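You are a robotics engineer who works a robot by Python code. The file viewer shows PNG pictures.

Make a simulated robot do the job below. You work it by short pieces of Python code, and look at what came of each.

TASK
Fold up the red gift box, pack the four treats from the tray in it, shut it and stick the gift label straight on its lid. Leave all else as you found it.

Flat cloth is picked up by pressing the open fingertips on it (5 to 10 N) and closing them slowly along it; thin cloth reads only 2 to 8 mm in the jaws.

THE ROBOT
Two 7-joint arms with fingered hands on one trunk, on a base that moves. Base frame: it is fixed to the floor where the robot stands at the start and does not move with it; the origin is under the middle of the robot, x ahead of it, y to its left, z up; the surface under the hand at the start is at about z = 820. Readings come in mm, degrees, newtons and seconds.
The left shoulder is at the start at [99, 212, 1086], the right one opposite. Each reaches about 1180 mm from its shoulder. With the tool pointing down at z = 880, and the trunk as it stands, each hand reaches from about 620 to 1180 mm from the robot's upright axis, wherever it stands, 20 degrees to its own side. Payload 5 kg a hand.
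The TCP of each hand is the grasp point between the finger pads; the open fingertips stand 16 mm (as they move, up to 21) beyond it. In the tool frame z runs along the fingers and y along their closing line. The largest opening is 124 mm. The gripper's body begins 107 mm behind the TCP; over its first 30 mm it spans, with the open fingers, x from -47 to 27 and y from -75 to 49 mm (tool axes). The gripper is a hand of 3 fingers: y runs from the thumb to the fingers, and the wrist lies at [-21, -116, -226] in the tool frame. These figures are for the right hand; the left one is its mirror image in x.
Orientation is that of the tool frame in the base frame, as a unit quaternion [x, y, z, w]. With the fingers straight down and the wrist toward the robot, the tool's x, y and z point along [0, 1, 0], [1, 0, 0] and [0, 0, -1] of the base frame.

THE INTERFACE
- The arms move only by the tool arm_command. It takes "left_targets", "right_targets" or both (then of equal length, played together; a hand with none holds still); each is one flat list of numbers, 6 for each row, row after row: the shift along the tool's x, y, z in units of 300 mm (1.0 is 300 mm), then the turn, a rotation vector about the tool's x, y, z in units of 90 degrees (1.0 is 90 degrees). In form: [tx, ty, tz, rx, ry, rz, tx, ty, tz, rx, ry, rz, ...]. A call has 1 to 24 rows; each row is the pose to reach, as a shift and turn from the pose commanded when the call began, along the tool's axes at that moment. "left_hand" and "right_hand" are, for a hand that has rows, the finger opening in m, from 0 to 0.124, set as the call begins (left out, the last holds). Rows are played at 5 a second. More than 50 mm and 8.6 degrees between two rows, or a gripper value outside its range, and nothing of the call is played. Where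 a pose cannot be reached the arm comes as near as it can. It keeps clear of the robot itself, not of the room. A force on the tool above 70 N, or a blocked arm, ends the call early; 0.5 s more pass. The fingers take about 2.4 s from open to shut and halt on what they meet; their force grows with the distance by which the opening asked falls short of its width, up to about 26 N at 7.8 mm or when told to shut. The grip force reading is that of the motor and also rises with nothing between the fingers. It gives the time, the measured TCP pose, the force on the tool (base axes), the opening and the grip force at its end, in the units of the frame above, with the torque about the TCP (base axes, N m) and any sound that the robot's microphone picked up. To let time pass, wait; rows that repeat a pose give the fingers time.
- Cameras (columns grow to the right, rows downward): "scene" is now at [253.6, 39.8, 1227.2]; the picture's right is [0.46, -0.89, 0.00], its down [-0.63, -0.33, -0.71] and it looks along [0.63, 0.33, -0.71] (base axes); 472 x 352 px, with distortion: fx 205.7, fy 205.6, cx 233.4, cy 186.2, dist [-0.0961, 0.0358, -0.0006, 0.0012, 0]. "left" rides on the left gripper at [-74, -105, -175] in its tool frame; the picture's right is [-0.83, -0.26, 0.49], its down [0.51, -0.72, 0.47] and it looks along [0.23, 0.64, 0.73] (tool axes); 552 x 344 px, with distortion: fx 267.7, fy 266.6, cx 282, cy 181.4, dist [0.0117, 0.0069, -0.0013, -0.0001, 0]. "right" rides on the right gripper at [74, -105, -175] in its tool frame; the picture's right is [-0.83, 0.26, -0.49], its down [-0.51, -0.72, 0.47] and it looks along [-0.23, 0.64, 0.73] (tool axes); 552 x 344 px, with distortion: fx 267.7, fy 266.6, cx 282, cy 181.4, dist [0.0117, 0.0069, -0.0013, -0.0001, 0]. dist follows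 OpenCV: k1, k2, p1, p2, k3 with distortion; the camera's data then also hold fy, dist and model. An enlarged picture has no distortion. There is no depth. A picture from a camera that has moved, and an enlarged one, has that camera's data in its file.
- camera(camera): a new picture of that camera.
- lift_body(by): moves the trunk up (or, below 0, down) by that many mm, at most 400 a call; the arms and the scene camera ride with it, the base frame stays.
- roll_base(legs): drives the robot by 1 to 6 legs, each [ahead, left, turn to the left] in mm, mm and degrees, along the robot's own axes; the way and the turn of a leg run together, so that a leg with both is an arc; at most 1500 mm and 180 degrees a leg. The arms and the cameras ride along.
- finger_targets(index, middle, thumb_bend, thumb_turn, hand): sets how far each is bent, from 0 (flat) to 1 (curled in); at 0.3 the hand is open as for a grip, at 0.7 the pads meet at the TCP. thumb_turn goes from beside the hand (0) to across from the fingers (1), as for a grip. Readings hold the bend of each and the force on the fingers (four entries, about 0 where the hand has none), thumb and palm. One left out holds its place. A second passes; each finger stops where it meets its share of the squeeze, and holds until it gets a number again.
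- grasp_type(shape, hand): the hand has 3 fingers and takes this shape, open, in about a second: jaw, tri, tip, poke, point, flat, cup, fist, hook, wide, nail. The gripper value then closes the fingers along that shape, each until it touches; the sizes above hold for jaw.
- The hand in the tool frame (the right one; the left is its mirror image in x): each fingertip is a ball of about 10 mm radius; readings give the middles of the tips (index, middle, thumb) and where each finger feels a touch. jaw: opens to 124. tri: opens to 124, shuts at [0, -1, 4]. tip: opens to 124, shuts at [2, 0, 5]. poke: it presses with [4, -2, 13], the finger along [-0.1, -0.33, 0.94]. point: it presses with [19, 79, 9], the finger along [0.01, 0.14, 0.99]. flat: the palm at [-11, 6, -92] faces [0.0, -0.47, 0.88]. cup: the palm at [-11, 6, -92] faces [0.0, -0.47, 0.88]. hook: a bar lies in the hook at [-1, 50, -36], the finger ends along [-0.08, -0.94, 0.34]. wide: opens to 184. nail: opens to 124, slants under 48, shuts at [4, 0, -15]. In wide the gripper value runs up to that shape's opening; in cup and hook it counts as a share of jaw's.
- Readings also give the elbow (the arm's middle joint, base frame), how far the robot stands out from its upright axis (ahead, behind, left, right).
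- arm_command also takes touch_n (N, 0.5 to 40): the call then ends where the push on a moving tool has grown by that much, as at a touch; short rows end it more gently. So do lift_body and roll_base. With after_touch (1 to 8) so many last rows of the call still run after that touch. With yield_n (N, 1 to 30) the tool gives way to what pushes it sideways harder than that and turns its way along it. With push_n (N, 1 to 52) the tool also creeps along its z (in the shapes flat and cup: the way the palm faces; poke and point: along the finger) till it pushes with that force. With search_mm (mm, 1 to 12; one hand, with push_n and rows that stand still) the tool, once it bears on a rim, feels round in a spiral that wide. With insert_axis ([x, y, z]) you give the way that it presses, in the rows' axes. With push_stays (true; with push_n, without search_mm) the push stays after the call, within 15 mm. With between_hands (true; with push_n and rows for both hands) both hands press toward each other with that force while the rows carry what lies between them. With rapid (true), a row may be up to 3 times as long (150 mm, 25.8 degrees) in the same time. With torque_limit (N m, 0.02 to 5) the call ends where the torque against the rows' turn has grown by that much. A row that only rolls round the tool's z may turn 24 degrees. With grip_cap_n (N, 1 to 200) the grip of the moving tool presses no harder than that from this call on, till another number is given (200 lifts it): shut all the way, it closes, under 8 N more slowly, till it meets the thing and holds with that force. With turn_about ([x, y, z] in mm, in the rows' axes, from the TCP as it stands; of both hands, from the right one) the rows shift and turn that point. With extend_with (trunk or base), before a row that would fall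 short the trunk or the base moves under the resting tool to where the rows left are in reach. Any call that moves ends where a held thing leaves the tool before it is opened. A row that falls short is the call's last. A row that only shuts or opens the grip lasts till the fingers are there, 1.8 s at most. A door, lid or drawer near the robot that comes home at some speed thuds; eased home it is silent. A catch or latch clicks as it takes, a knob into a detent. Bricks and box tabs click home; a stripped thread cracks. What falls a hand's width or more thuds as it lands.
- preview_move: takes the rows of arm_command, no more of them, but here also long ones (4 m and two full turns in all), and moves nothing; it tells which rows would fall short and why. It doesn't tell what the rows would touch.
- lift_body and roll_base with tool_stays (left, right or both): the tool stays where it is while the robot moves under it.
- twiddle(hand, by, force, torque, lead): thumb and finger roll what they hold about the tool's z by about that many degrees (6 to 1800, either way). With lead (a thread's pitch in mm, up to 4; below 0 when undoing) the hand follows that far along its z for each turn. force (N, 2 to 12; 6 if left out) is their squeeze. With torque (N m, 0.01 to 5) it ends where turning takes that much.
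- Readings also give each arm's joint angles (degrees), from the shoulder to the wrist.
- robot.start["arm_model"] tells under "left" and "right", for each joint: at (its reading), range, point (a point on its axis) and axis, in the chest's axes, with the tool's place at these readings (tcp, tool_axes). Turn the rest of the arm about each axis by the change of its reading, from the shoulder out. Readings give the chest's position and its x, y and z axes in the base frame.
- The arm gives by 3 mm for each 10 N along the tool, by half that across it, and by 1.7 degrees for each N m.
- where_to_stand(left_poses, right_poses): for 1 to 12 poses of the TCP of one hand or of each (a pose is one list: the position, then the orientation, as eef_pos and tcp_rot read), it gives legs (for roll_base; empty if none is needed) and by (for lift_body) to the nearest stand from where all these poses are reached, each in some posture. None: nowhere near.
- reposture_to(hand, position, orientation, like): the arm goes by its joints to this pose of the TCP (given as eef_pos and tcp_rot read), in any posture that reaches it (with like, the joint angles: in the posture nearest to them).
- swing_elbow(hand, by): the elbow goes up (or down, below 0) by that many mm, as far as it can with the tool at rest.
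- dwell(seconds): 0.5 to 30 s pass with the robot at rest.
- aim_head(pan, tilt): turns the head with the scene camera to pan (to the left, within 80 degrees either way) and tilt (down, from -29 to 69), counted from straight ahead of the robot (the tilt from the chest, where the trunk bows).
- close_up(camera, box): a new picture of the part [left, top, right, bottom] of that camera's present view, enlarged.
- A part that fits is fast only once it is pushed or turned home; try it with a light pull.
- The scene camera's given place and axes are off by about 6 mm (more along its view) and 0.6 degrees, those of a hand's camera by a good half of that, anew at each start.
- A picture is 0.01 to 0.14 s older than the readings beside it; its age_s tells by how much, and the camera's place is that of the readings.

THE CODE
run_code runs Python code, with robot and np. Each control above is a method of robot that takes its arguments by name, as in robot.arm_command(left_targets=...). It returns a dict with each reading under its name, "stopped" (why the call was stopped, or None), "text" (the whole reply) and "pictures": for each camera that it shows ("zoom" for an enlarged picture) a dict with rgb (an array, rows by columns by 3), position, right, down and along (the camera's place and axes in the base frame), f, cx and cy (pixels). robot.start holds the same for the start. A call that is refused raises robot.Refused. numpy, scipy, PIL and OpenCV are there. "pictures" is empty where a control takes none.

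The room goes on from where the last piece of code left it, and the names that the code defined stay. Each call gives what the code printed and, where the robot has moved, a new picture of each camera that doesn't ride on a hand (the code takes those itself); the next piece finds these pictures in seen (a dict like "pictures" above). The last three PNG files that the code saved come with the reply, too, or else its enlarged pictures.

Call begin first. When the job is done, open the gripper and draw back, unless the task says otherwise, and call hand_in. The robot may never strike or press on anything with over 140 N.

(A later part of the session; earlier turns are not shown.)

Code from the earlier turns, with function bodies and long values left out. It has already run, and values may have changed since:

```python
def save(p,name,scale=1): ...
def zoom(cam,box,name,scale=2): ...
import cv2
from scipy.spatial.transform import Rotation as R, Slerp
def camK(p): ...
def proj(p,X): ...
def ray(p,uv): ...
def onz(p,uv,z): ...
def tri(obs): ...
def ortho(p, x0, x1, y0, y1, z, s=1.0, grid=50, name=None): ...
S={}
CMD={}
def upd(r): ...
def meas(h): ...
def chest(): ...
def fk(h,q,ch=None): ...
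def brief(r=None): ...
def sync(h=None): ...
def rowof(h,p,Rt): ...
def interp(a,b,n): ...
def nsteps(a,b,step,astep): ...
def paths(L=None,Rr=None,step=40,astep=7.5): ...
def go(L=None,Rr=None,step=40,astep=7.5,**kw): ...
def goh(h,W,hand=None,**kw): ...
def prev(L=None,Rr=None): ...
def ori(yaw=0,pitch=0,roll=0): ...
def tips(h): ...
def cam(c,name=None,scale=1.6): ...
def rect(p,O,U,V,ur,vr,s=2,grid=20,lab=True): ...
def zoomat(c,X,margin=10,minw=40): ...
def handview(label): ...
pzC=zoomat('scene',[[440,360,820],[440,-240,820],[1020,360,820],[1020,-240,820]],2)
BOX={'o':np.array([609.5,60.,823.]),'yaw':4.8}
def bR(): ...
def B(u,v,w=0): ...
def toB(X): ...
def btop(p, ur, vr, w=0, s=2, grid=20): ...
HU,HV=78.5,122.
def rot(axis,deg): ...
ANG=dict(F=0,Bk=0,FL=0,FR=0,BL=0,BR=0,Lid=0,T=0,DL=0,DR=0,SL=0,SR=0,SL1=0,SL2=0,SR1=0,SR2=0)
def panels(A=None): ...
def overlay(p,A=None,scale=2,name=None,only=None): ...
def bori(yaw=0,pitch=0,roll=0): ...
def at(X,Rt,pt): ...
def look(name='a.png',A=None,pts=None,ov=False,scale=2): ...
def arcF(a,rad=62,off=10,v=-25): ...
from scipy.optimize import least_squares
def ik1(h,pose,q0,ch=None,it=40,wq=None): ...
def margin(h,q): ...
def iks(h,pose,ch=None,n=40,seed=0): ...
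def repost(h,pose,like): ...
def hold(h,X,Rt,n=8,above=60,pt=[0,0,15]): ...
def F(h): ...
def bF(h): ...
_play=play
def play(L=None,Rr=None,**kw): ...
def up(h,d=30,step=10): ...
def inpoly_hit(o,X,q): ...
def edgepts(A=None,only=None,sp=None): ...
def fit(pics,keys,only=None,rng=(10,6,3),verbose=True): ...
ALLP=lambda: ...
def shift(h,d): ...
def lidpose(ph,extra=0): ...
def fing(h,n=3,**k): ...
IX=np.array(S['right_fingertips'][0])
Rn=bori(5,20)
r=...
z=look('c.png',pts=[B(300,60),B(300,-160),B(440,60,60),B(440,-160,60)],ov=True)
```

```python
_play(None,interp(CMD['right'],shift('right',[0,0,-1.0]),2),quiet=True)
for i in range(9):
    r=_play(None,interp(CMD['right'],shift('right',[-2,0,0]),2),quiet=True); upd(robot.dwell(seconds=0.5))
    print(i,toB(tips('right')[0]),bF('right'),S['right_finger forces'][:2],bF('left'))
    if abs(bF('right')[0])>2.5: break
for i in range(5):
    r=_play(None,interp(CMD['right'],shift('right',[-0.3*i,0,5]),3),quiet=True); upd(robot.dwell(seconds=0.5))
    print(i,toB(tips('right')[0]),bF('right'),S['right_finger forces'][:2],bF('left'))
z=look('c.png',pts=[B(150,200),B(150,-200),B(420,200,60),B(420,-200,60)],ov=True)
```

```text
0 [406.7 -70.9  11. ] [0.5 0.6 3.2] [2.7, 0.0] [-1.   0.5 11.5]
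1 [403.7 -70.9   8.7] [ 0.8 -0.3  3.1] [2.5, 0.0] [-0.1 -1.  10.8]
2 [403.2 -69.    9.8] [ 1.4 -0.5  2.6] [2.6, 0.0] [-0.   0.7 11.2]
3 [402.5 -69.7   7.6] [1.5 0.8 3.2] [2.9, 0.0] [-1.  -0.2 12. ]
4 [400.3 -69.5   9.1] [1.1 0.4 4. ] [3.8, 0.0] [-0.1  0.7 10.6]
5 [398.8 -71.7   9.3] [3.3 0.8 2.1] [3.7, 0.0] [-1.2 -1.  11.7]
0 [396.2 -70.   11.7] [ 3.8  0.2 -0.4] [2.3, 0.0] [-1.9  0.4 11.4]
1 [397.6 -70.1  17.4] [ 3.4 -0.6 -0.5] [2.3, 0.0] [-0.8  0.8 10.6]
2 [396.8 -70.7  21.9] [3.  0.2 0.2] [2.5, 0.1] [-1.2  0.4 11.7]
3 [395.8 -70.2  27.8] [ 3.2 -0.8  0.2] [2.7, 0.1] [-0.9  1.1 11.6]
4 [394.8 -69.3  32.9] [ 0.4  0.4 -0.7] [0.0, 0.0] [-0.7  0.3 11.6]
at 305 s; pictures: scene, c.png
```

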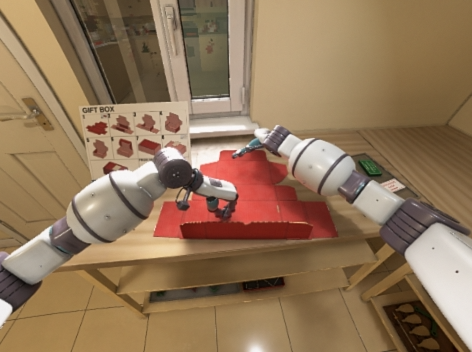

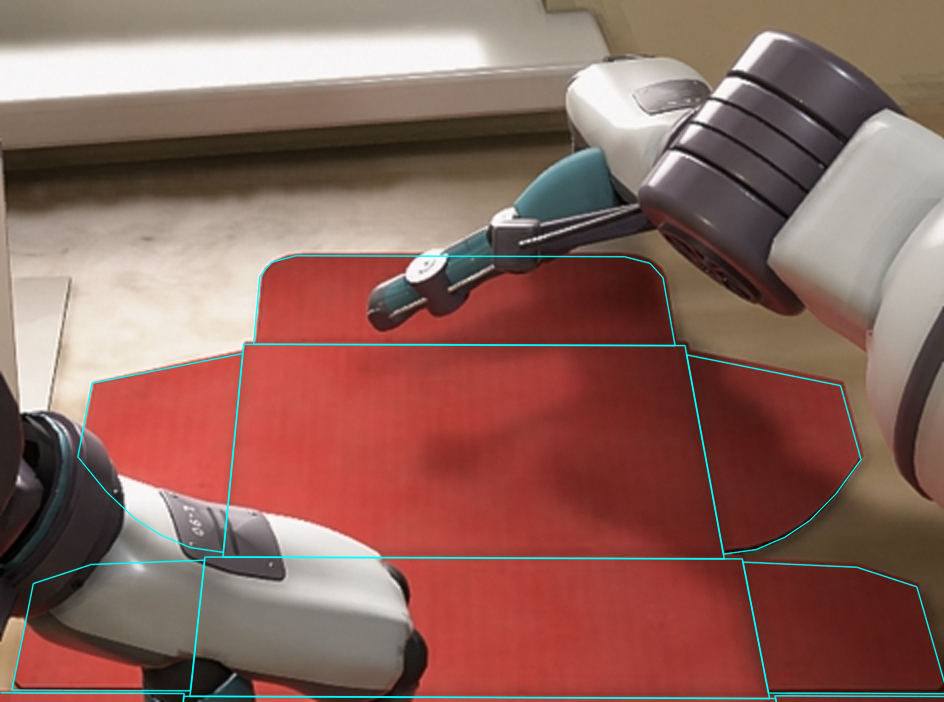

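```python
sync('right')
go(Rr=[at(B(380,-90,110),Rn,IX),(B(130,-290,200),bori(70,10))],step=30,quiet=True)
up('left',120,15)
upd(robot.grasp_type(shape='flat',hand='right')); fing('right',index=0.0,middle=0.0)
go(L=(B(-74,0,150),bori(0)),lh=0.06)
play(L=[CMD['left']]*5,quiet=True)
z=zoomat('scene',ALLP(),2); fit([z],['x','y','yaw','F']); overlay(z,None,2,'a.png')
p=cam('left'); overlay(p,None,1.6,'b.png')
print(S['left_fingertips'])
```

```text
[[16.0, 119.3, -30.1], [-14.6, 130.4, -23.5], [51.2, 68.7, -58.2]] [0.0, 0.0, 0.7, 0.03] [0.0, 0.1, 0.0, 0.0, 0.0, 0.1]
l p=[531.8  53.  971.9] F=[ 0.9 -1.   0.6] w=56.9 ff=[0.0, 0.0, 0.0, 0.0, 0.0, 0.0] q=[86, 25, -65, 133, 33, -115, 79]
r p=[ 759.2 -221.3 1023.2] F=[-0.2 -0.4 -0.2] w=51.9 ff=[0.0, 0.1, 0.1, 0.0, 0.0, 0.0] q=[94, 62, -57, 89, 114, -69, -50]
  > left joints allow a turn about the tool's z of: [260.0, -70.0]
{'x': 604.8, 'y': 58.3, 'yaw': 4.8, 'F': 95.0} n 398 med 0.47
[[-9.4, 39.2, 4.9], [14.9, 38.9, 5.3], [-0.5, -41.5, 4.0]]
at 317 s; pictures: scene, a.png, b.png
```

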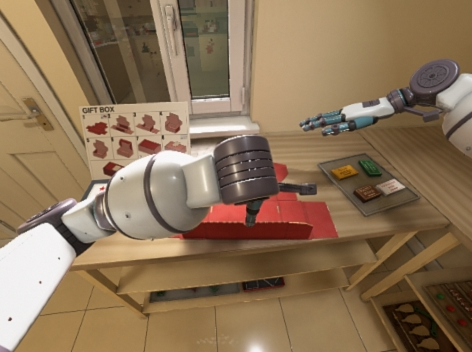

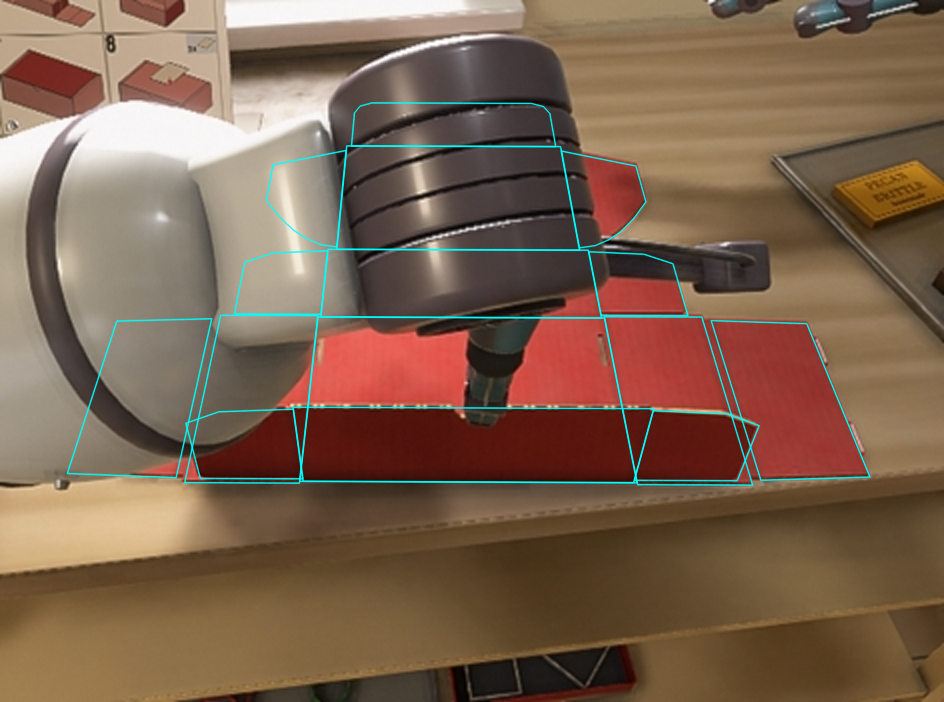

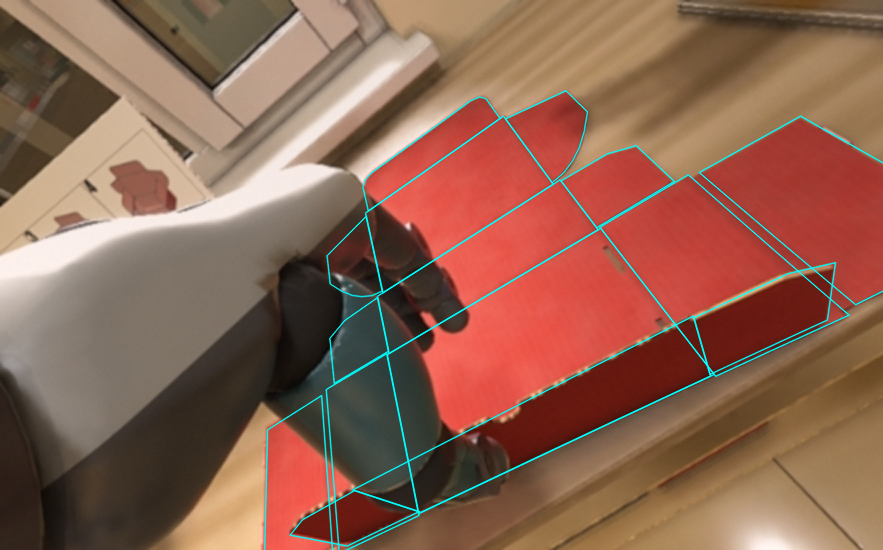

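```python
r=upd(robot.roll_base(legs=[[-45,0,0]])); sync()
Lp=bori(0,10)
go(L=[(B(-78,-25,130),Lp)],quiet=True)
r=go(L=(B(-75,-25,40),Lp),step=10,touch_n=3)
r=play(L=[CMD['left']]*9,lh=0.0,grip_cap_n=15)
print(toB(tips('left')))
prev(L=(B(-75,-25,150),bori(0,15)))
r=go(L=(B(-75,-25,150),bori(0,15)),step=8)
p=cam('left'); overlay(p,None,1.6,'b.png')
p=cam('right'); overlay(p,None,1.6,'c.png')
z=look('a.png',pts=ALLP())
```

```text
l p=[532.8  26.1 863.7] F=[0.9 0.  0.3] w=56.8 ff=[0.0, 0.1, 0.1, 0.1, 0.1, 0.0] q=[84, 26, -80, 126, 14, -101, 84]
r p=[ 714.2 -223.8 1022.8] F=[-0.2 -0.7  0.1] w=51.9 ff=[0.0, 0.0, 0.0, 0.0, 0.0, 0.0] q=[94, 62, -57, 89, 114, -69, -50]
  > left joints allow a turn about the tool's z of: [270.0, -20.0]
l p=[533.   26.  863.8] F=[-0.1  0.1  0. ] w=0.0 ff=[9.2, 4.6, 0.0, 0.0, 13.8, 0.1] q=[84, 27, -80, 126, 14, -101, 84]
r p=[ 714.2 -223.9 1022.8] F=[0.1 0.2 0.7] w=51.9 ff=[0.0, 0.1, 0.0, 0.0, 0.1, 0.0] q=[94, 62, -57, 89, 114, -69, -50]
  > left joints allow a turn about the tool's z of: [270.0, -20.0]
[[-68.2 -35.2  38.1]
 [-68.2 -11.   38.8]
 [-87.  -26.8  36.6]]
every row is in reach
l p=[533.   25.6 973.2] F=[-0.4 -0.2 -1.1] w=0.0 ff=[9.9, 5.0, 0.0, 0.0, 15.0, 0.1] q=[91, 25, -75, 131, 18, -109, 82]
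r p=[ 714.2 -223.8 1022.8] F=[0.2 0.4 1. ] w=51.9 ff=[0.0, 0.0, 0.0, 0.0, 0.0, 0.1] q=[94, 62, -57, 89, 114, -69, -50]
  > left joints allow a turn about the tool's z of: [270.0, -10.0]
at 331 s; pictures: scene, b.png, c.png, a.png
```

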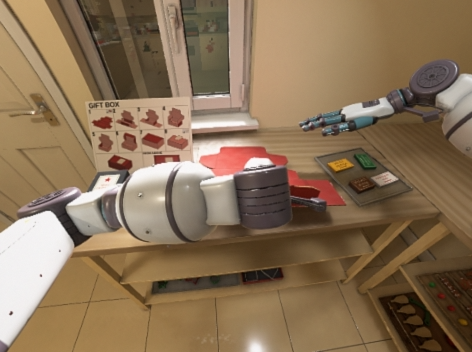

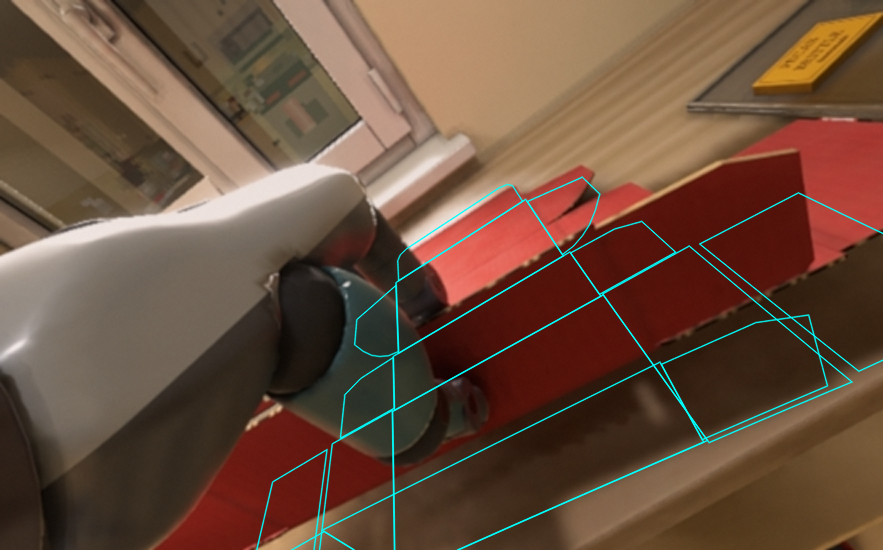

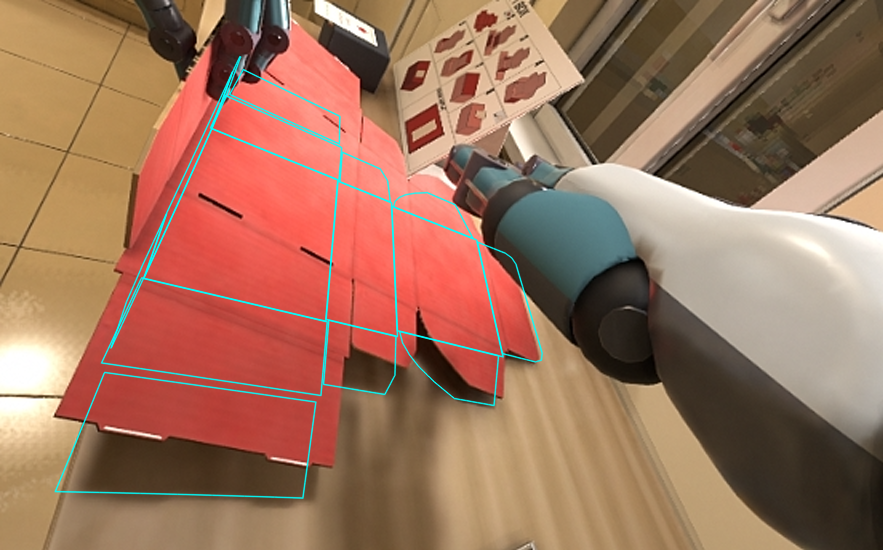

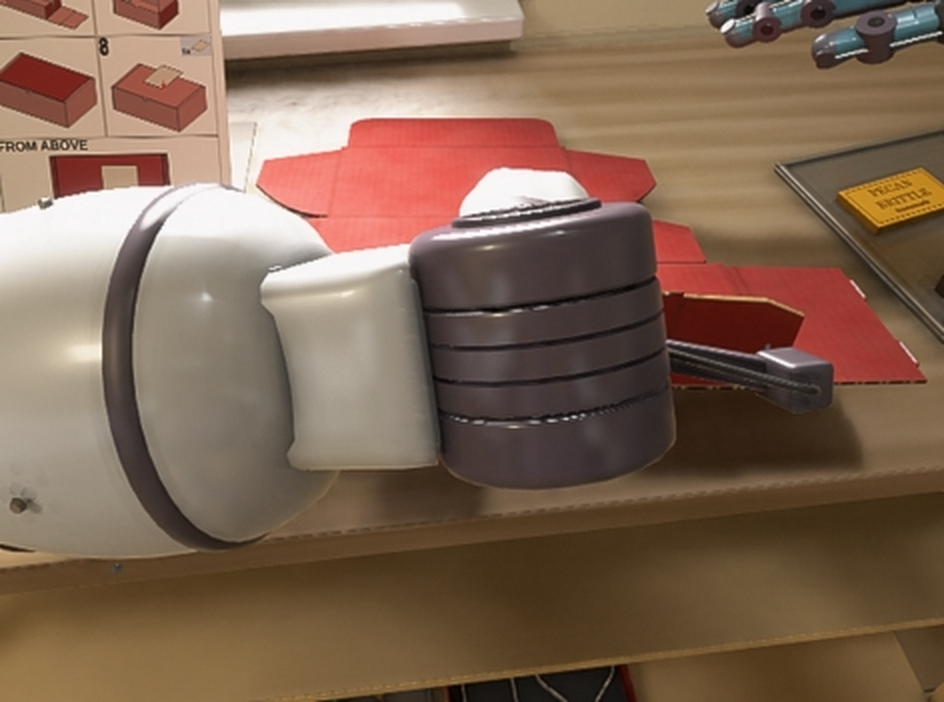

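```python
def px(u,v,s): return ((u+0.5)/s-0.5,(v+0.5)/s-0.5)
for nm,a,b in(('dust far',(646,159),(499,397)),('dust near',(657,187),(470,383)),('ear chamfer',(692,226),(408,367)),('side rear end',(841,268),(332,467)),('side front end',(926,381),(56,417))):
    X,res=tri([(z,px(*a,2)),(p,px(*b,1.6))]); print(nm,toB(X),res)
FM=np.array(S['right_fingertips'][1]); print(S['right_fingertips'])
Rb=bori(80,18)
print(bR().inv().apply(Rb.apply(np.r_[np.array(S['right_fingertips']),[[-21,-116,-226],[74,-105,-175]]]-FM)))
W=[at(B(195,-230,60),Rb,FM),at(B(195,-220,12),Rb,FM),at(B(195,-100,12),Rb,FM)]
prev(Rr=W)
for m,q,e in iks('right',W[2])[:3]: print(round(m),q.round(),e.round())
```

```text
dust far [ 271.6 -187.7   25.2] [0.8 0.8]
dust near [ 221.8 -186.4   34.7] [3.1 3.1]
ear chamfer [ 137.9 -196.3   57.4] [1.5 1.5]
side rear end [  68.5 -294.    73.3] [0.6 0.6]
side front end [ -72.1 -291.6  105.8] [0.8 0.8]
[[16.0, 119.3, -30.1], [-14.6, 130.4, -23.5], [51.2, 68.7, -58.2]]
[[ -32.3   -7.1    2.8]
 [   0.     0.     0. ]
 [ -76.9  -56.9   13.9]
 [ -45.3 -293.5  116.4]
 [-134.3 -251.2   71.3]]
every row is in reach
56 [ 98.  44. -91.  60. -35.  57.  88.] [ 391. -444. 1105.]
37 [ 72.  33. -32.  60. -82.  78. 102.] [ 349. -385.  958.]
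37 [ 72.  33. -30.  60.  97. -78. -78.] [ 348. -381.  954.]
at 331 s; pictures: scene
```

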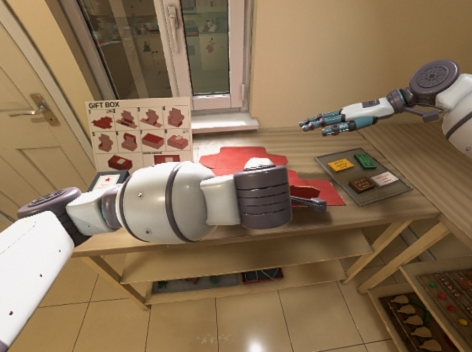

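```python
r=go(Rr=[at(B(228,-235,90),Rb,FM),at(B(228,-225,25),Rb,FM)],step=20)
r=go(Rr=at(B(228,-225,0),Rb,FM),step=2,touch_n=2,quiet=True); print(toB(tips('right')))
wt=toB(tips('right'))[1][2]
r=go(Rr=shift('right',[0,0,3.5]),quiet=True)
r=go(Rr=shift('right',[0,125,0]),step=8,touch_n=4); print(toB(tips('right')))
p=cam('right','c.png')
z=look('a.png',pts=ALLP())
```

```text
l p=[532.7  25.4 973.3] F=[ 0.6 -0.1 -1.2] w=0.0 ff=[10.1, 4.7, 0.0, 0.0, 14.6, 0.0] q=[91, 25, -76, 131, 18, -109, 82]
r p=[ 822.9 -262.1  784.3] F=[ 0.2 -0.3  0.2] w=51.9 ff=[0.0, 0.1, 0.0, 0.0, 0.1, 0.1] q=[88, 38, -54, 36, 119, -81, -95]
  > right joints allow a turn about the tool's z of: [240.0, -10.0]
STOPPED stopped in row 13 (right hand): the force on the tool changed by as much as was asked; the commanded pose now lies on the row's line, as far along as the tool got
[[ 196.  -232.8    7.6]
 [ 228.8 -224.6    5.7]
 [ 152.  -281.2   19.2]]
l p=[531.9  25.8 972.8] F=[-0.3 -0.1 -0.8] w=0.0 ff=[12.1, 3.2, 0.0, 0.1, 15.0, 0.0] q=[91, 25, -76, 131, 18, -109, 82]
r p=[ 816.6 -136.8  765.4] F=[-2.  -0.2  2.2] w=51.9 ff=[0.0, 3.5, 0.1, 0.1, 0.0, 0.0] q=[83, 35, -54, 50, 116, -71, -86]
  > right joints allow a turn about the tool's z of: [50.0, -40.0]
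[[ 197.  -106.4   11.7]
 [ 236.3 -101.1    6.4]
 [ 152.  -157.    19.9]]
at 344 s; pictures: scene, c.png, a.png
```

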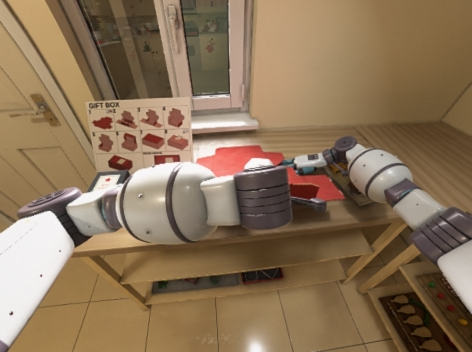

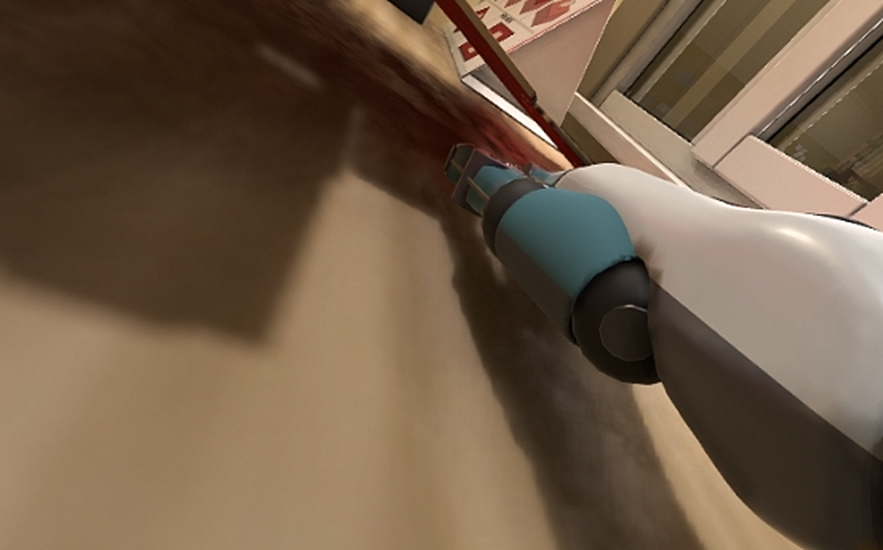

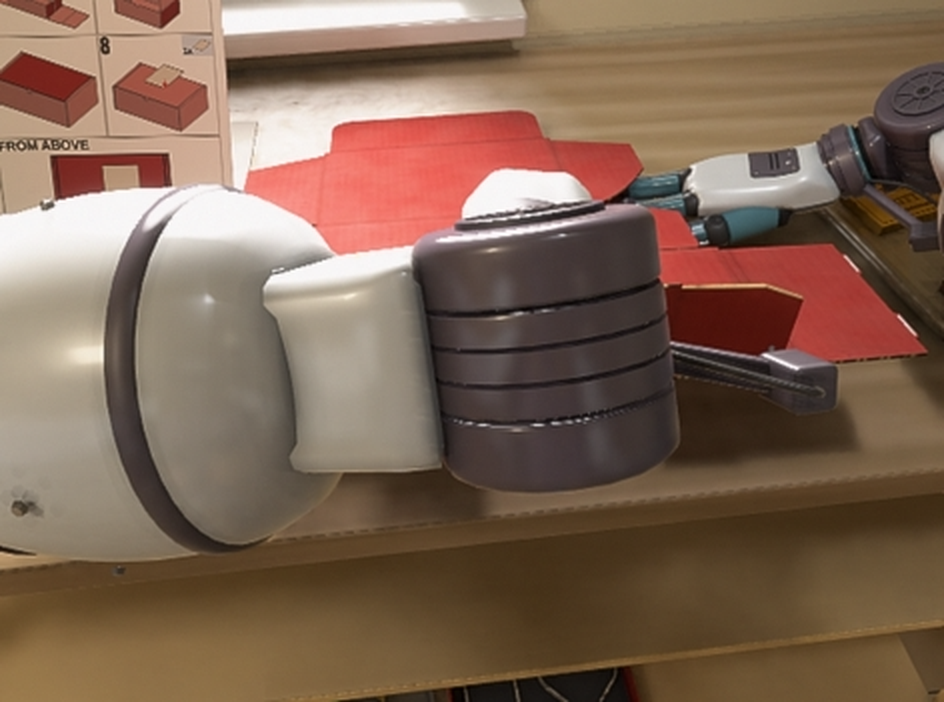

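```python
sync('right')
r=go(Rr=shift('right',[0,-12,5]),step=5,quiet=True)
r=go(L=shift('left',[0,-35,0]),Rr=shift('right',[0,-40,0]),step=5)
z=look('a.png',pts=ALLP())
r=go(L=(B(-75,-60,70),bori(0,11)),step=8)
r=go(L=(B(-75,-60,38),bori(0,10)),step=3,touch_n=3)
print(toB(tips('right')))
p=cam('left','b.png')
z=look('c.png',pts=ALLP())
```

```text
l p=[534.7  -8.9 973.5] F=[ 0.4  0.8 -1.1] w=0.0 ff=[11.6, 3.4, 0.1, 0.0, 14.9, 0.1] q=[91, 20, -76, 128, 17, -111, 82]
r p=[ 820.5 -188.4  771.2] F=[0.4 0.5 2.4] w=52.0 ff=[0.1, 3.1, 0.1, 0.1, 0.0, 0.0] q=[85, 36, -54, 45, 117, -75, -90]
  > left joints allow a turn about the tool's z of: [270.0, -10.0]
  > right joints allow a turn about the tool's z of: [60.0, -30.0]
l p=[535.2  -8.7 893.4] F=[ 0.2  1.3 -0.5] w=0.0 ff=[11.1, 2.9, 0.0, 0.0, 14.3, 0.0] q=[86, 22, -80, 125, 14, -104, 84]
r p=[ 820.7 -188.7  768.9] F=[-0.2 -0.6 -1.5] w=51.9 ff=[0.1, 0.7, 0.0, 0.1, 0.0, 0.0] q=[85, 36, -54, 45, 117, -75, -90]
  > left joints allow a turn about the tool's z of: [270.0, -10.0]
l p=[534.1 -10.6 863.7] F=[-0.9 -0.2  0.6] w=0.0 ff=[10.9, 3.9, 0.1, 0.0, 14.4, 0.1] q=[84, 22, -81, 123, 13, -102, 84]
r p=[ 820.6 -188.5  768.7] F=[-0.3 -0.1 -0.3] w=51.4 ff=[0.0, 0.5, 0.0, 0.0, 0.2, 0.0] q=[84, 36, -54, 45, 117, -75, -90]
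STOPPED: stopped in row 11 (left hand): the force on the tool changed by as much as was asked; the commanded pose now lies on the row's line, as far along as the tool got
  > left joints allow a turn about the tool's z of: [270.0, -20.0]
  > stopped in row 11 (left hand): the force on the tool changed by as much as was asked; the commanded pose now lies on the row's line, as far along as the tool got
[[ 197.2 -158.2   11. ]
 [ 235.9 -149.2   18.6]
 [ 152.1 -208.1   23. ]]
at 353 s; pictures: scene, a.png, b.png, c.png
```

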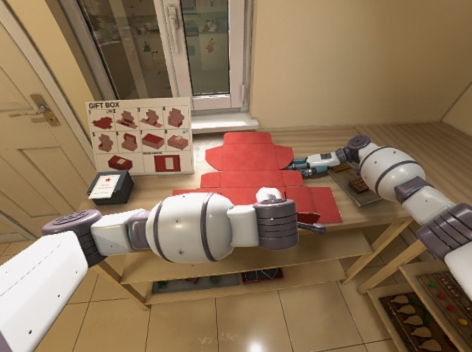

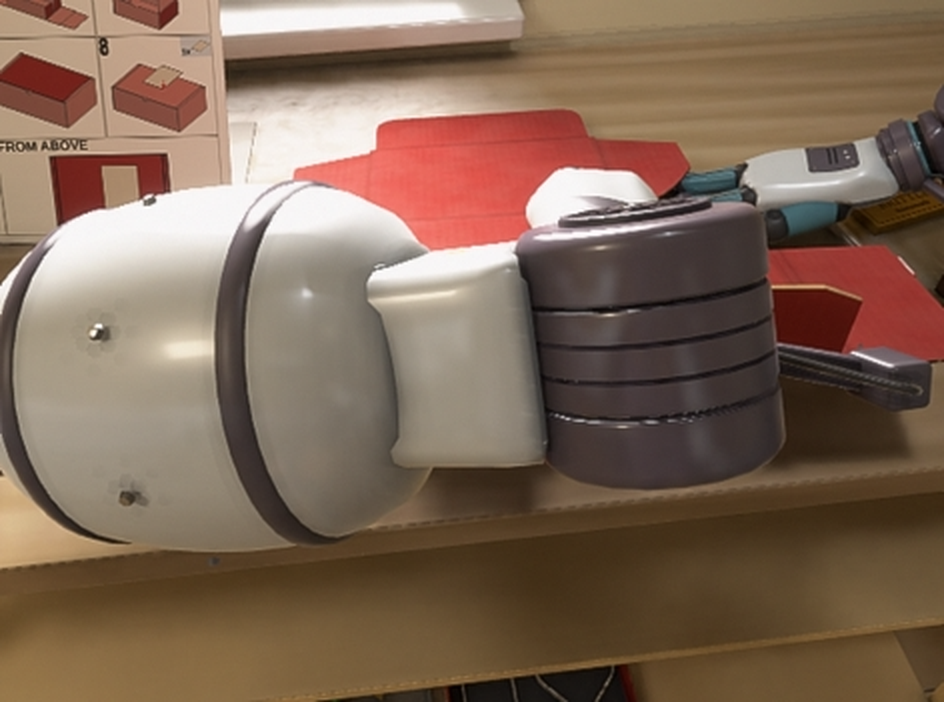

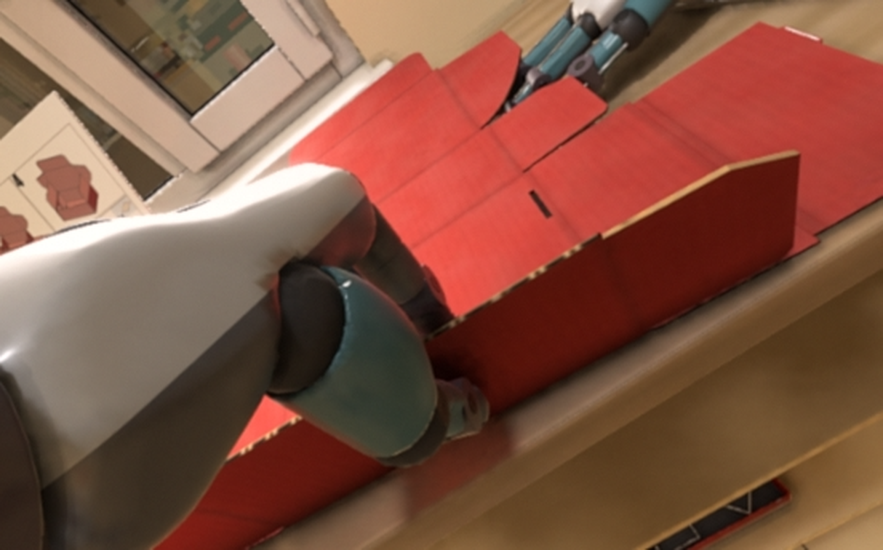

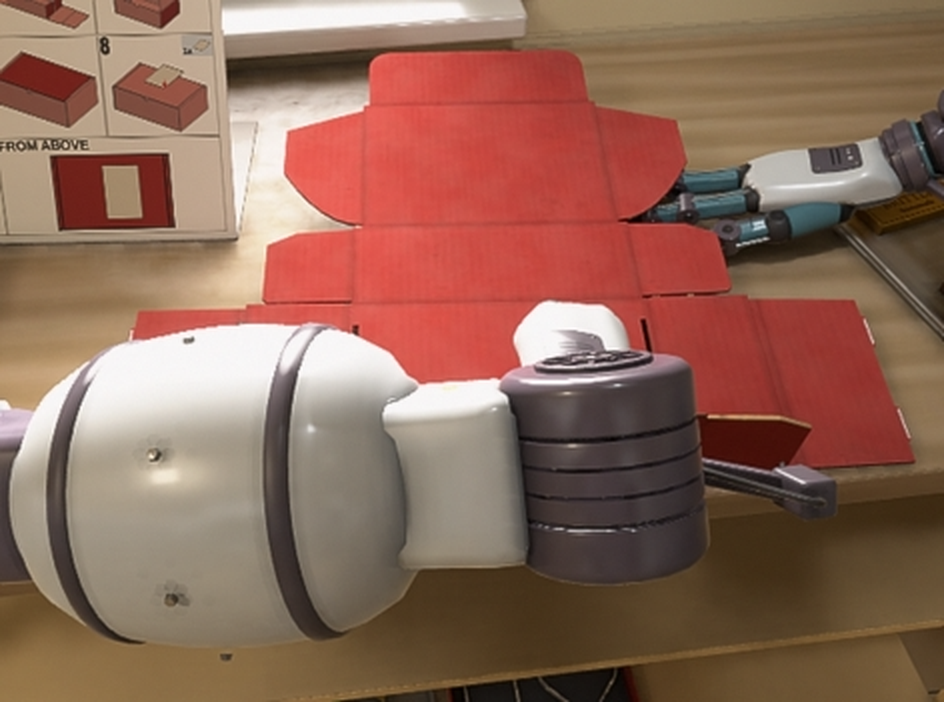

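```python
sync('left')
play(L=[CMD['left']]*5,lh=0.035,grip_cap_n=200,quiet=True)
up('left',85,15)
BOX['o']=B(0,-35)
Lh=bori(-70)
go(L=at(B(-10,60,130),Lh,[0,0,15]),lh=0.0)
r=go(L=at(B(10,40,30),Lh,[0,0,15]),step=15,quiet=True)
r=go(L=at(B(10,40,2),Lh,[0,0,15]),step=3,quiet=True)
r=play(L=[CMD['left']]*8,push_n=22,push_stays=True)
ANG.update(Bk=15,Lid=0)
z=zoomat('scene',ALLP()+[B(400,0,100)],2); fit([z],['x','y','yaw','F','Bk','Lid','T','DR','BR'],rng=(14,10,6,3)); overlay(z,None,2,'a.png')
print(toB(tips('right')),toB(tips('left')))
```

```text
l p=[593.1  84.  967.5] F=[ 0.   0.2 -0.6] w=0.0 ff=[0.1, 0.1, 0.1, 0.1, 0.0, 0.0] q=[98, 39, -70, 110, 80, -65, -4]
r p=[ 820.8 -190.5  770. ] F=[-0.7  0.6  0.6] w=51.4 ff=[0.0, 0.1, 0.0, 0.0, 0.0, 0.0] q=[85, 36, -54, 45, 117, -75, -90]
  > left joints allow a turn about the tool's z of: [170.0, -160.0]
l p=[614.2  61.9 838. ] F=[-0.1  3.1 20.6] w=0.0 ff=[0.1, 0.0, 0.0, 0.0, 0.0, 0.1] q=[90, 35, -74, 102, 73, -56, -8]
r p=[ 818.6 -190.3  770.6] F=[-0.1  0.9  0.4] w=51.4 ff=[0.0, 0.1, 0.0, 0.0, 0.0, 0.0] q=[84, 36, -54, 45, 117, -75, -90]
  > left joints allow a turn about the tool's z of: [170.0, -160.0]
{'x': 621.3, 'y': 16.7, 'yaw': 14.0, 'F': 90.5, 'Bk': 1.3, 'Lid': 22.2, 'T': 0.0, 'DR': 634.3, 'BR': 709.8} n 498 med 0.35
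[[ 161.  -144.8   13.3]
 [ 193.9 -143.2   11.5]
 [ 108.5 -186.8   25. ]] [[-1.5 38.2 11.6]
 [19.5 46.6 12.6]
 [ 4.6 50.  13.4]]
at 366 s; pictures: scene, a.png
```

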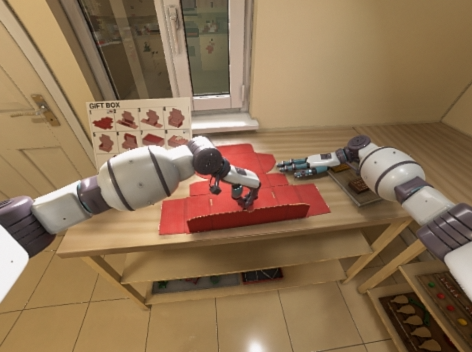

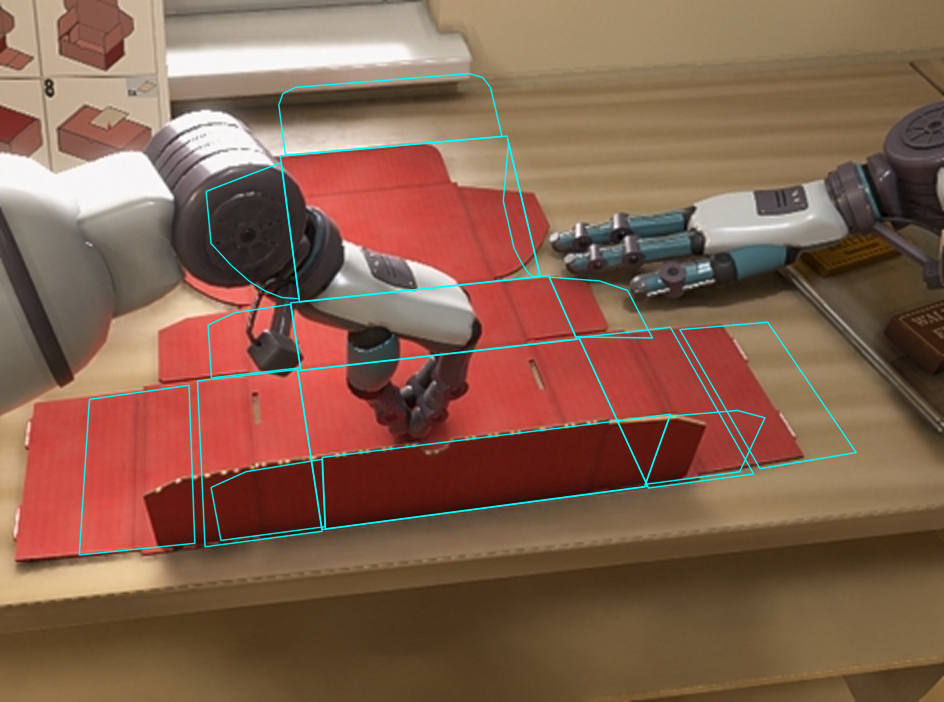

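```python
up('left',120,15)
go(L=(B(-120,280,260),bori(-50)),Rr=shift('right',[0,-30,100]),quiet=True)
ANG.update(Bk=0,Lid=0,T=0,DR=0,BR=0,F=95); BOX['o']=B(0,35)
z=zoomat('scene',ALLP()+[B(400,0,100)],2); fit([z],['x','y','yaw','F'],rng=(14,10,6,3)); overlay(z,None,2,'a.png')
pN=cam('scene')
im1=ortho(pzC,650,1020,150,450,821,1.4); 
z2=zoomat('scene',[[650,150,821],[1020,450,821],[650,450,821],[1020,150,821]],2); im2=ortho(z2,650,1020,150,450,821,1.4)
save(np.hstack([im1,im2]),'b.png')
```

```text
{'x': 611.6, 'y': 57.8, 'yaw': 14.0, 'F': 89.9} n 841 med 0.48
at 371 s; pictures: scene, a.png, b.png
```

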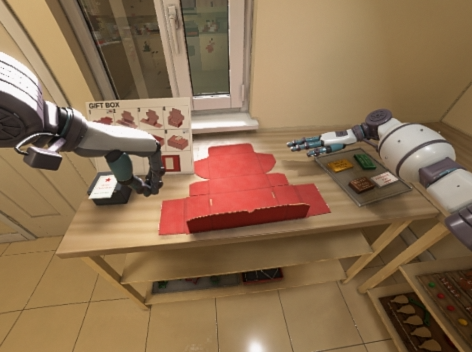

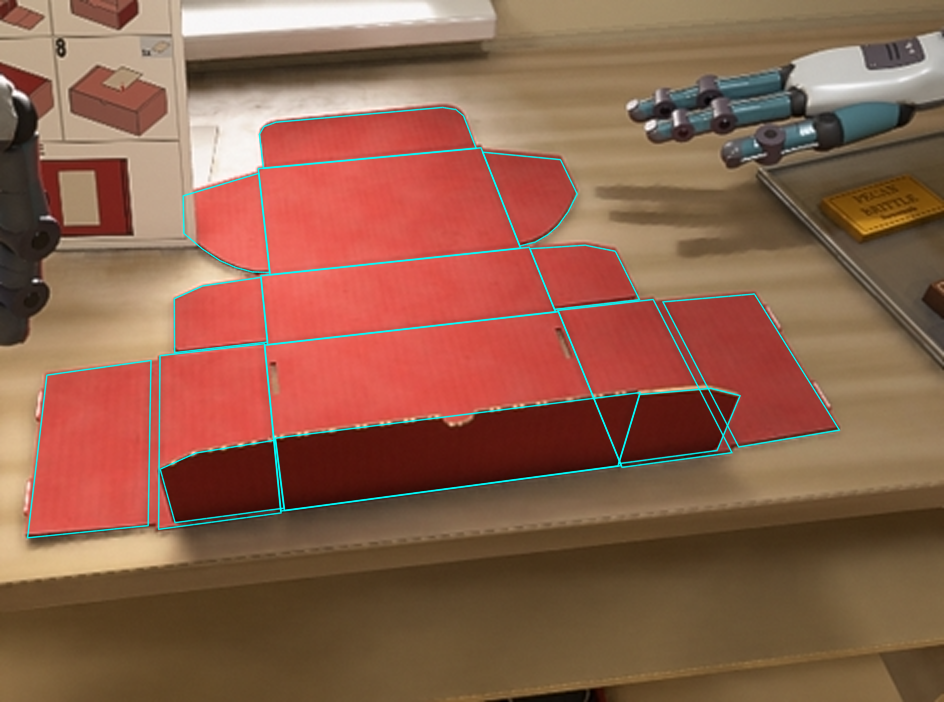

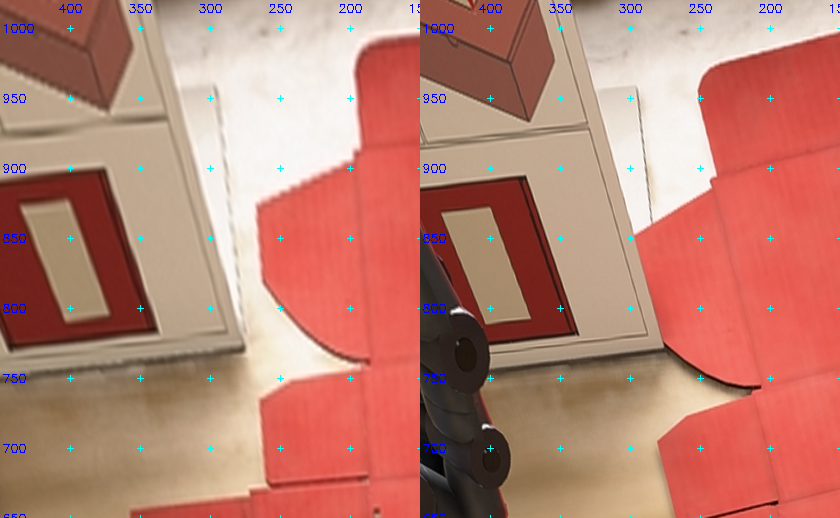

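```python
upd(robot.grasp_type(shape='nail',hand='right')); play(Rr=[CMD['right']]*12,rh=0.03,quiet=True)
fing('right',n=5,index=0.0,middle=0.0); TH=np.array(S['right_fingertips'][2])
Lp=bori(0,10)
go(L=[(B(-80,-10,140),Lp)],lh=0.05)
r=go(L=(B(-77,-10,40),Lp),step=10,touch_n=3,quiet=True)
r=play(L=[CMD['left']]*8,lh=0.0,grip_cap_n=20,quiet=True); print(toB(tips('left')))
go(L=shift('left',[0,0,12]),step=4,quiet=True)
BOX['o']=np.array([605,15,822.]); BOX['yaw']=5.
go(L=(B(-77,-10,52),bori(-2,10)),step=4,astep=1,quiet=True)
go(L=(B(-77,-10,165),bori(0,15)),step=8)
p=cam('right','b.png')
z=look('a.png',pts=ALLP(),ov=True)
```

```text
[[15.8, 120.2, -29.7], [-15.6, 130.8, -24.8], [3.2, -26.1, -15.1]] [0.0, 0.0, 0.5, 1.0] [0.0, 0.1, 0.0, 0.1, 0.0, 0.0]
l p=[537.4  27.6 958.5] F=[-0.2 -0.7  0. ] w=48.0 ff=[0.0, 0.1, 0.0, 0.0, 0.0, 0.0] q=[97, 23, -81, 127, 28, -113, 95]
r p=[ 827.8 -219.1  868.7] F=[ 0.7 -0.2  1.1] w=134.1 ff=[0.0, 0.0, 0.0, 0.1, 0.0, 0.0] q=[89, 41, -53, 50, 117, -79, -84]
  > left joints allow a turn about the tool's z of: [270.0, -60.0]
[[-69.1 -19.6  37.3]
 [-67.1   4.4  38.9]
 [-86.6 -12.8  37.1]]
l p=[528.2  -2.1 986.1] F=[ 0.4 -0.4 -0.7] w=0.7 ff=[14.1, 4.6, 0.0, 0.1, 18.7, 0.1] q=[100, 22, -83, 130, 24, -109, 91]
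r p=[ 827.8 -219.   868.3] F=[ 0.6 -0.1 -0.5] w=133.9 ff=[0.0, 0.0, 0.0, 0.0, 0.0, 0.1] q=[89, 40, -53, 49, 117, -79, -84]
  > left joints allow a turn about the tool's z of: [270.0, -60.0]
at 402 s; pictures: scene, b.png, a.png
```

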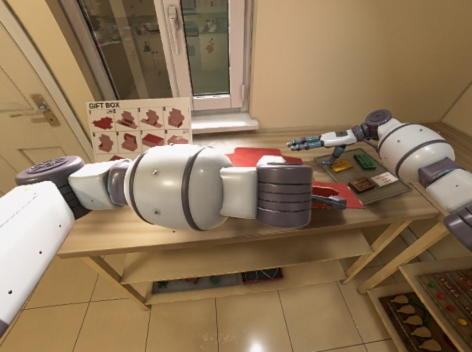

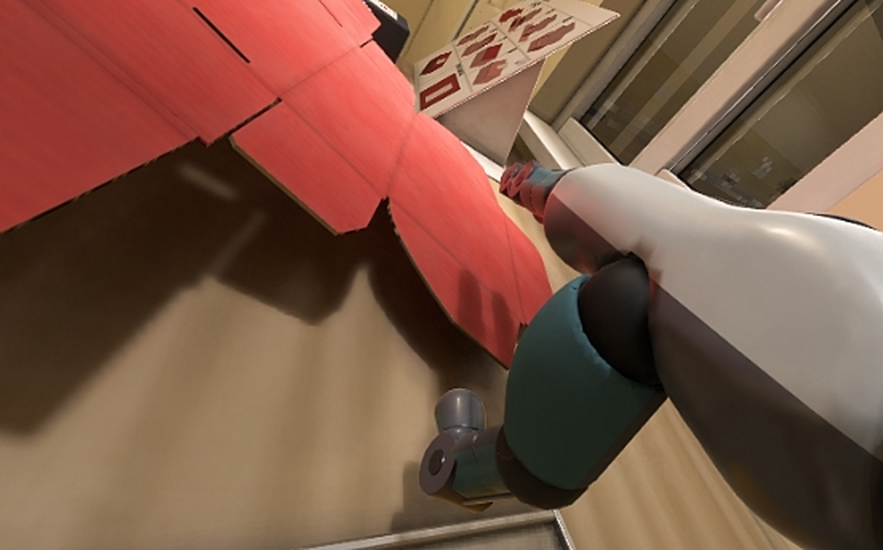

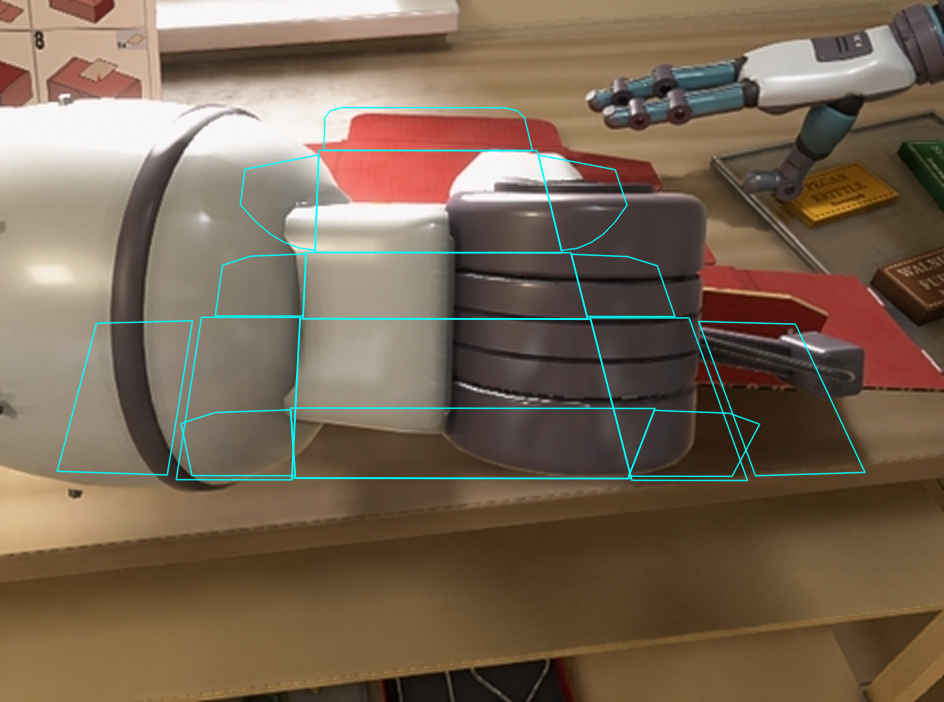

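```python
# general model with tilt
BOX.update(pitch=0.,roll=0.)
import inspect
def bRfull(): return bR()*R.from_euler('yx',[BOX['pitch'],BOX['roll']],degrees=True)
def panels(A=None):
    a=dict(ANG); a.update(A or {}); P={}; Fr={}
    def child(par,org,e,ang):
        o,M=par; e=np.array(e,float); n=np.array([0,0,1.]); t=np.cross(n,e)
        return (o+M@np.array(org,float), M@rot(-t,ang)@np.c_[e,t,n])
    def poly(f,pts): return f[0]+np.array(pts,float)@f[1][:,:2].T
    base=(BOX['o'],bRfull().as_matrix()); Fr['base']=base
    P['base']=poly(base,[(-HU,-HV),(HU,-HV),(HU,HV),(-HU,HV)])
    for nm,s in(('F',-1),('Bk',1)):
        f=child(base,[s*HU,0,0],[s,0,0],a[nm]); Fr[nm]=f
        P[nm]=poly(f,[(0,-119.5),(82,-119.5),(82,119.5),(0,119.5)])
        for side,sv in(('L',1),('R',-1)):
            k=nm[0]+side; g=child(f,[0,sv*s*119.5,0],[0,sv*s,0],a[k]); Fr[k]=g
            P[k]=poly(g,[(x,-sv*s*y) for x,y in[(0,3),(74,3),(74,65),(50,77),(0,80)]])
    lid=child(Fr['Bk'],[82,0,0],[1,0,0],a['Lid']); Fr['Lid']=lid
    P['Lid']=poly(lid,[(0,-111.5),(154.5,-111.5),(154.5,111.5),(0,111.5)])
    t=child(lid,[154.5,0,0],[1,0,0],a['T']); Fr['T']=t
    P['T']=poly(t,[(0,-106.5),(58,-106.5),(71,-101),(77,-88),(77,88),(71,101),(58,106.5),(0,106.5)])
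    for side,sv in(('L',1),('R',-1)):
        g=child(lid,[0,sv*111.5,0],[0,sv,0],a['D'+side]); Fr['D'+side]=g
        P['D'+side]=poly(g,[(x,-sv*y) for x,y in[(0,3),(15,6),(29,14),(42,25),(57,43),(73,67),(73,122),(0,147)]])
        s0=child(base,[0,sv*HV,0],[0,sv,0],a['S'+side]); Fr['S'+side]=s0
        P['S'+side]=poly(s0,[(0,-80),(83,-80),(83,80),(0,80)])
        s1=child(s0,[83,0,0],[1,0,0],a['S'+side+'1']); Fr['S'+side+'1']=s1
        s2=child(s1,[7,0,0],[1,0,0],a['S'+side+'2']); Fr['S'+side+'2']=s2
        P['I'+side]=poly(s2,[(0,-76),(80,-73),(80,73),(0,76)])
    return P,Fr
def getp(keys): return np.array([BOX['o']['xyz'.index(k)] if k in('x','y','z') else BOX[k] if k in('yaw','pitch','roll') else ANG[k] for k in keys],float)
def putp(keys,x):
    for k,v in zip(keys,x):
        if k in('x','y','z'): BOX['o']['xyz'.index(k)]=v
        elif k in('yaw','pitch','roll'): BOX[k]=v
        else: ANG[k]=v
from scipy.ndimage import map_coordinates
def fit(pics,keys,only=None,rng=(10,6,3),verbose=True,reg=0.05):
    for rg in rng:
        X,D,N,P=edgepts(None,only); obs=[]
        for p in pics:
            im=cv2.GaussianBlur(p['rgb'].astype(np.float32),(0,0),0.7); H,W=im.shape[:2]
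            vis=np.ones(len(X),bool)
            for k,q in P.items(): vis&=~inpoly_hit(np.array(p['position']),X,q)
            uv=proj(p,X); t=proj(p,X+D)-uv; t/=np.linalg.norm(t,axis=1,keepdims=True)+1e-9; n=np.c_[-t[:,1],t[:,0]]
            vis&=(uv[:,0]>rg+2)&(uv[:,0]<W-rg-2)&(uv[:,1]>rg+2)&(uv[:,1]<H-rg-2)
            s=np.arange(-rg-1,rg+1.01,0.5); Q=uv[:,None]+s[None,:,None]*n[:,None]
            C=np.stack([map_coordinates(im[...,c],[Q[...,1],Q[...,0]],order=1) for c in range(3)],-1)
            red=(C[...,0]>1.75*C[...,1])&(C[...,0]>1.7*C[...,2])&(C[...,0]>35)&(C[...,1]<1.5*C[...,2]+8)
            g=np.linalg.norm(C[:,4:]-C[:,:-4],axis=2)*(red[:,4:]|red[:,:-4]); ss=s[2:-2]
            j=(np.minimum(g,60)*np.exp(-(ss/rg)**2)+0.05*g).argmax(1); gj=g[np.arange(len(j)),j]
            ok=vis&(gj>14); obs.append((p,ok,uv+ss[j][:,None]*n,n))
        x0=getp(keys)
        def res(d):
            putp(keys,x0+d); Xn=edgepts(None,only)[0]
            return np.r_[np.concatenate([((proj(p,Xn[ok])-tg[ok])*n[ok]).sum(1) for p,ok,tg,n in obs]),reg*d]
        so=least_squares(res,np.zeros(len(keys)),loss='cauchy',f_scale=max(0.8,rg/4),bounds=(-15,15),max_nfev=15,jac='2-point'); putp(keys,x0+so.x)
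    if verbose: print({k:round(float(v),1) for k,v in zip(keys,getp(keys))},'n',len(so.fun),'med',np.median(np.abs(so.fun)).round(2))
def ptfit(obs,keys,reg=0.02):
    """obs: (picture, panel, vertex index, (u,v) in saved picture, scale)"""
    x0=getp(keys)
    def res(d):
        putp(keys,x0+d); P,_=panels()
        return np.r_[np.concatenate([proj(p,[P[k][i]])[0]-np.array(px(*uv,s)) for p,k,i,uv,s in obs]),reg*d]
    so=least_squares(res,np.zeros(len(keys))); putp(keys,x0+so.x)
    print({k:round(float(v),1) for k,v in zip(keys,getp(keys))},'res',so.fun[:-len(keys)].round(1))
B0=dict(o=BOX['o'].copy(),yaw=5.,pitch=0.,roll=0.)
BOX['pitch']=17; BOX['o']=B(-5,0,100); ANG['F']=90
ptfit([(p,'DR',5,(451,320),1.6),(p,'DR',6,(508,369),1.6),(p,'BR',1,(229,139),1.6),(p,'BR',2,(337,235),1.6),(p,'BR',3,(366,229),1.6),(p,'SR',2,(208,147),1.6),(z,'DR',6,(651,161),2),(z,'IR',2,(858,275),2),(z,'IR',1,(944,380),2),(z,'Lid',1,(560,147),2)],['x','y','z','yaw','pitch','roll','Bk','Lid','SR'])
fit([p,z],['x','y','z','yaw','pitch','roll','Bk','Lid','SR'],rng=(5,3))
overlay(p,None,1.6,'b.png'); overlay(z,None,2,'a.png')
P,_=panels(); print(P['DR'][5:7],P['DL'][5:7])
```

```text
{'x': 605.5, 'y': 13.7, 'z': 916.7, 'yaw': 1.3, 'pitch': 17.2, 'roll': -2.2, 'Bk': 1.6, 'Lid': 1.2, 'SR': -1.5} res [ 0.8  0.6  0.6 -0.1 -1.4 -0.6  1.3  0.1 -0.9  0.4  0.5 -0.4 -1.7  0.5 -3.9 -0.4  1.6  0.5  2.9  0.8]
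{'x': 606.8, 'y': 13.7, 'z': 920.3, 'yaw': 0.6, 'pitch': 15.2, 'roll': -0.7, 'Bk': -1.3, 'Lid': 2.3, 'SR': -0.3} n 636 med 0.49
[[ 828.1 -169.1  861.9]
 [ 881.4 -168.6  848.3]] [[824.  199.9 857.4]
 [877.3 200.3 843.8]]
at 402 s; pictures: b.png, a.png
```

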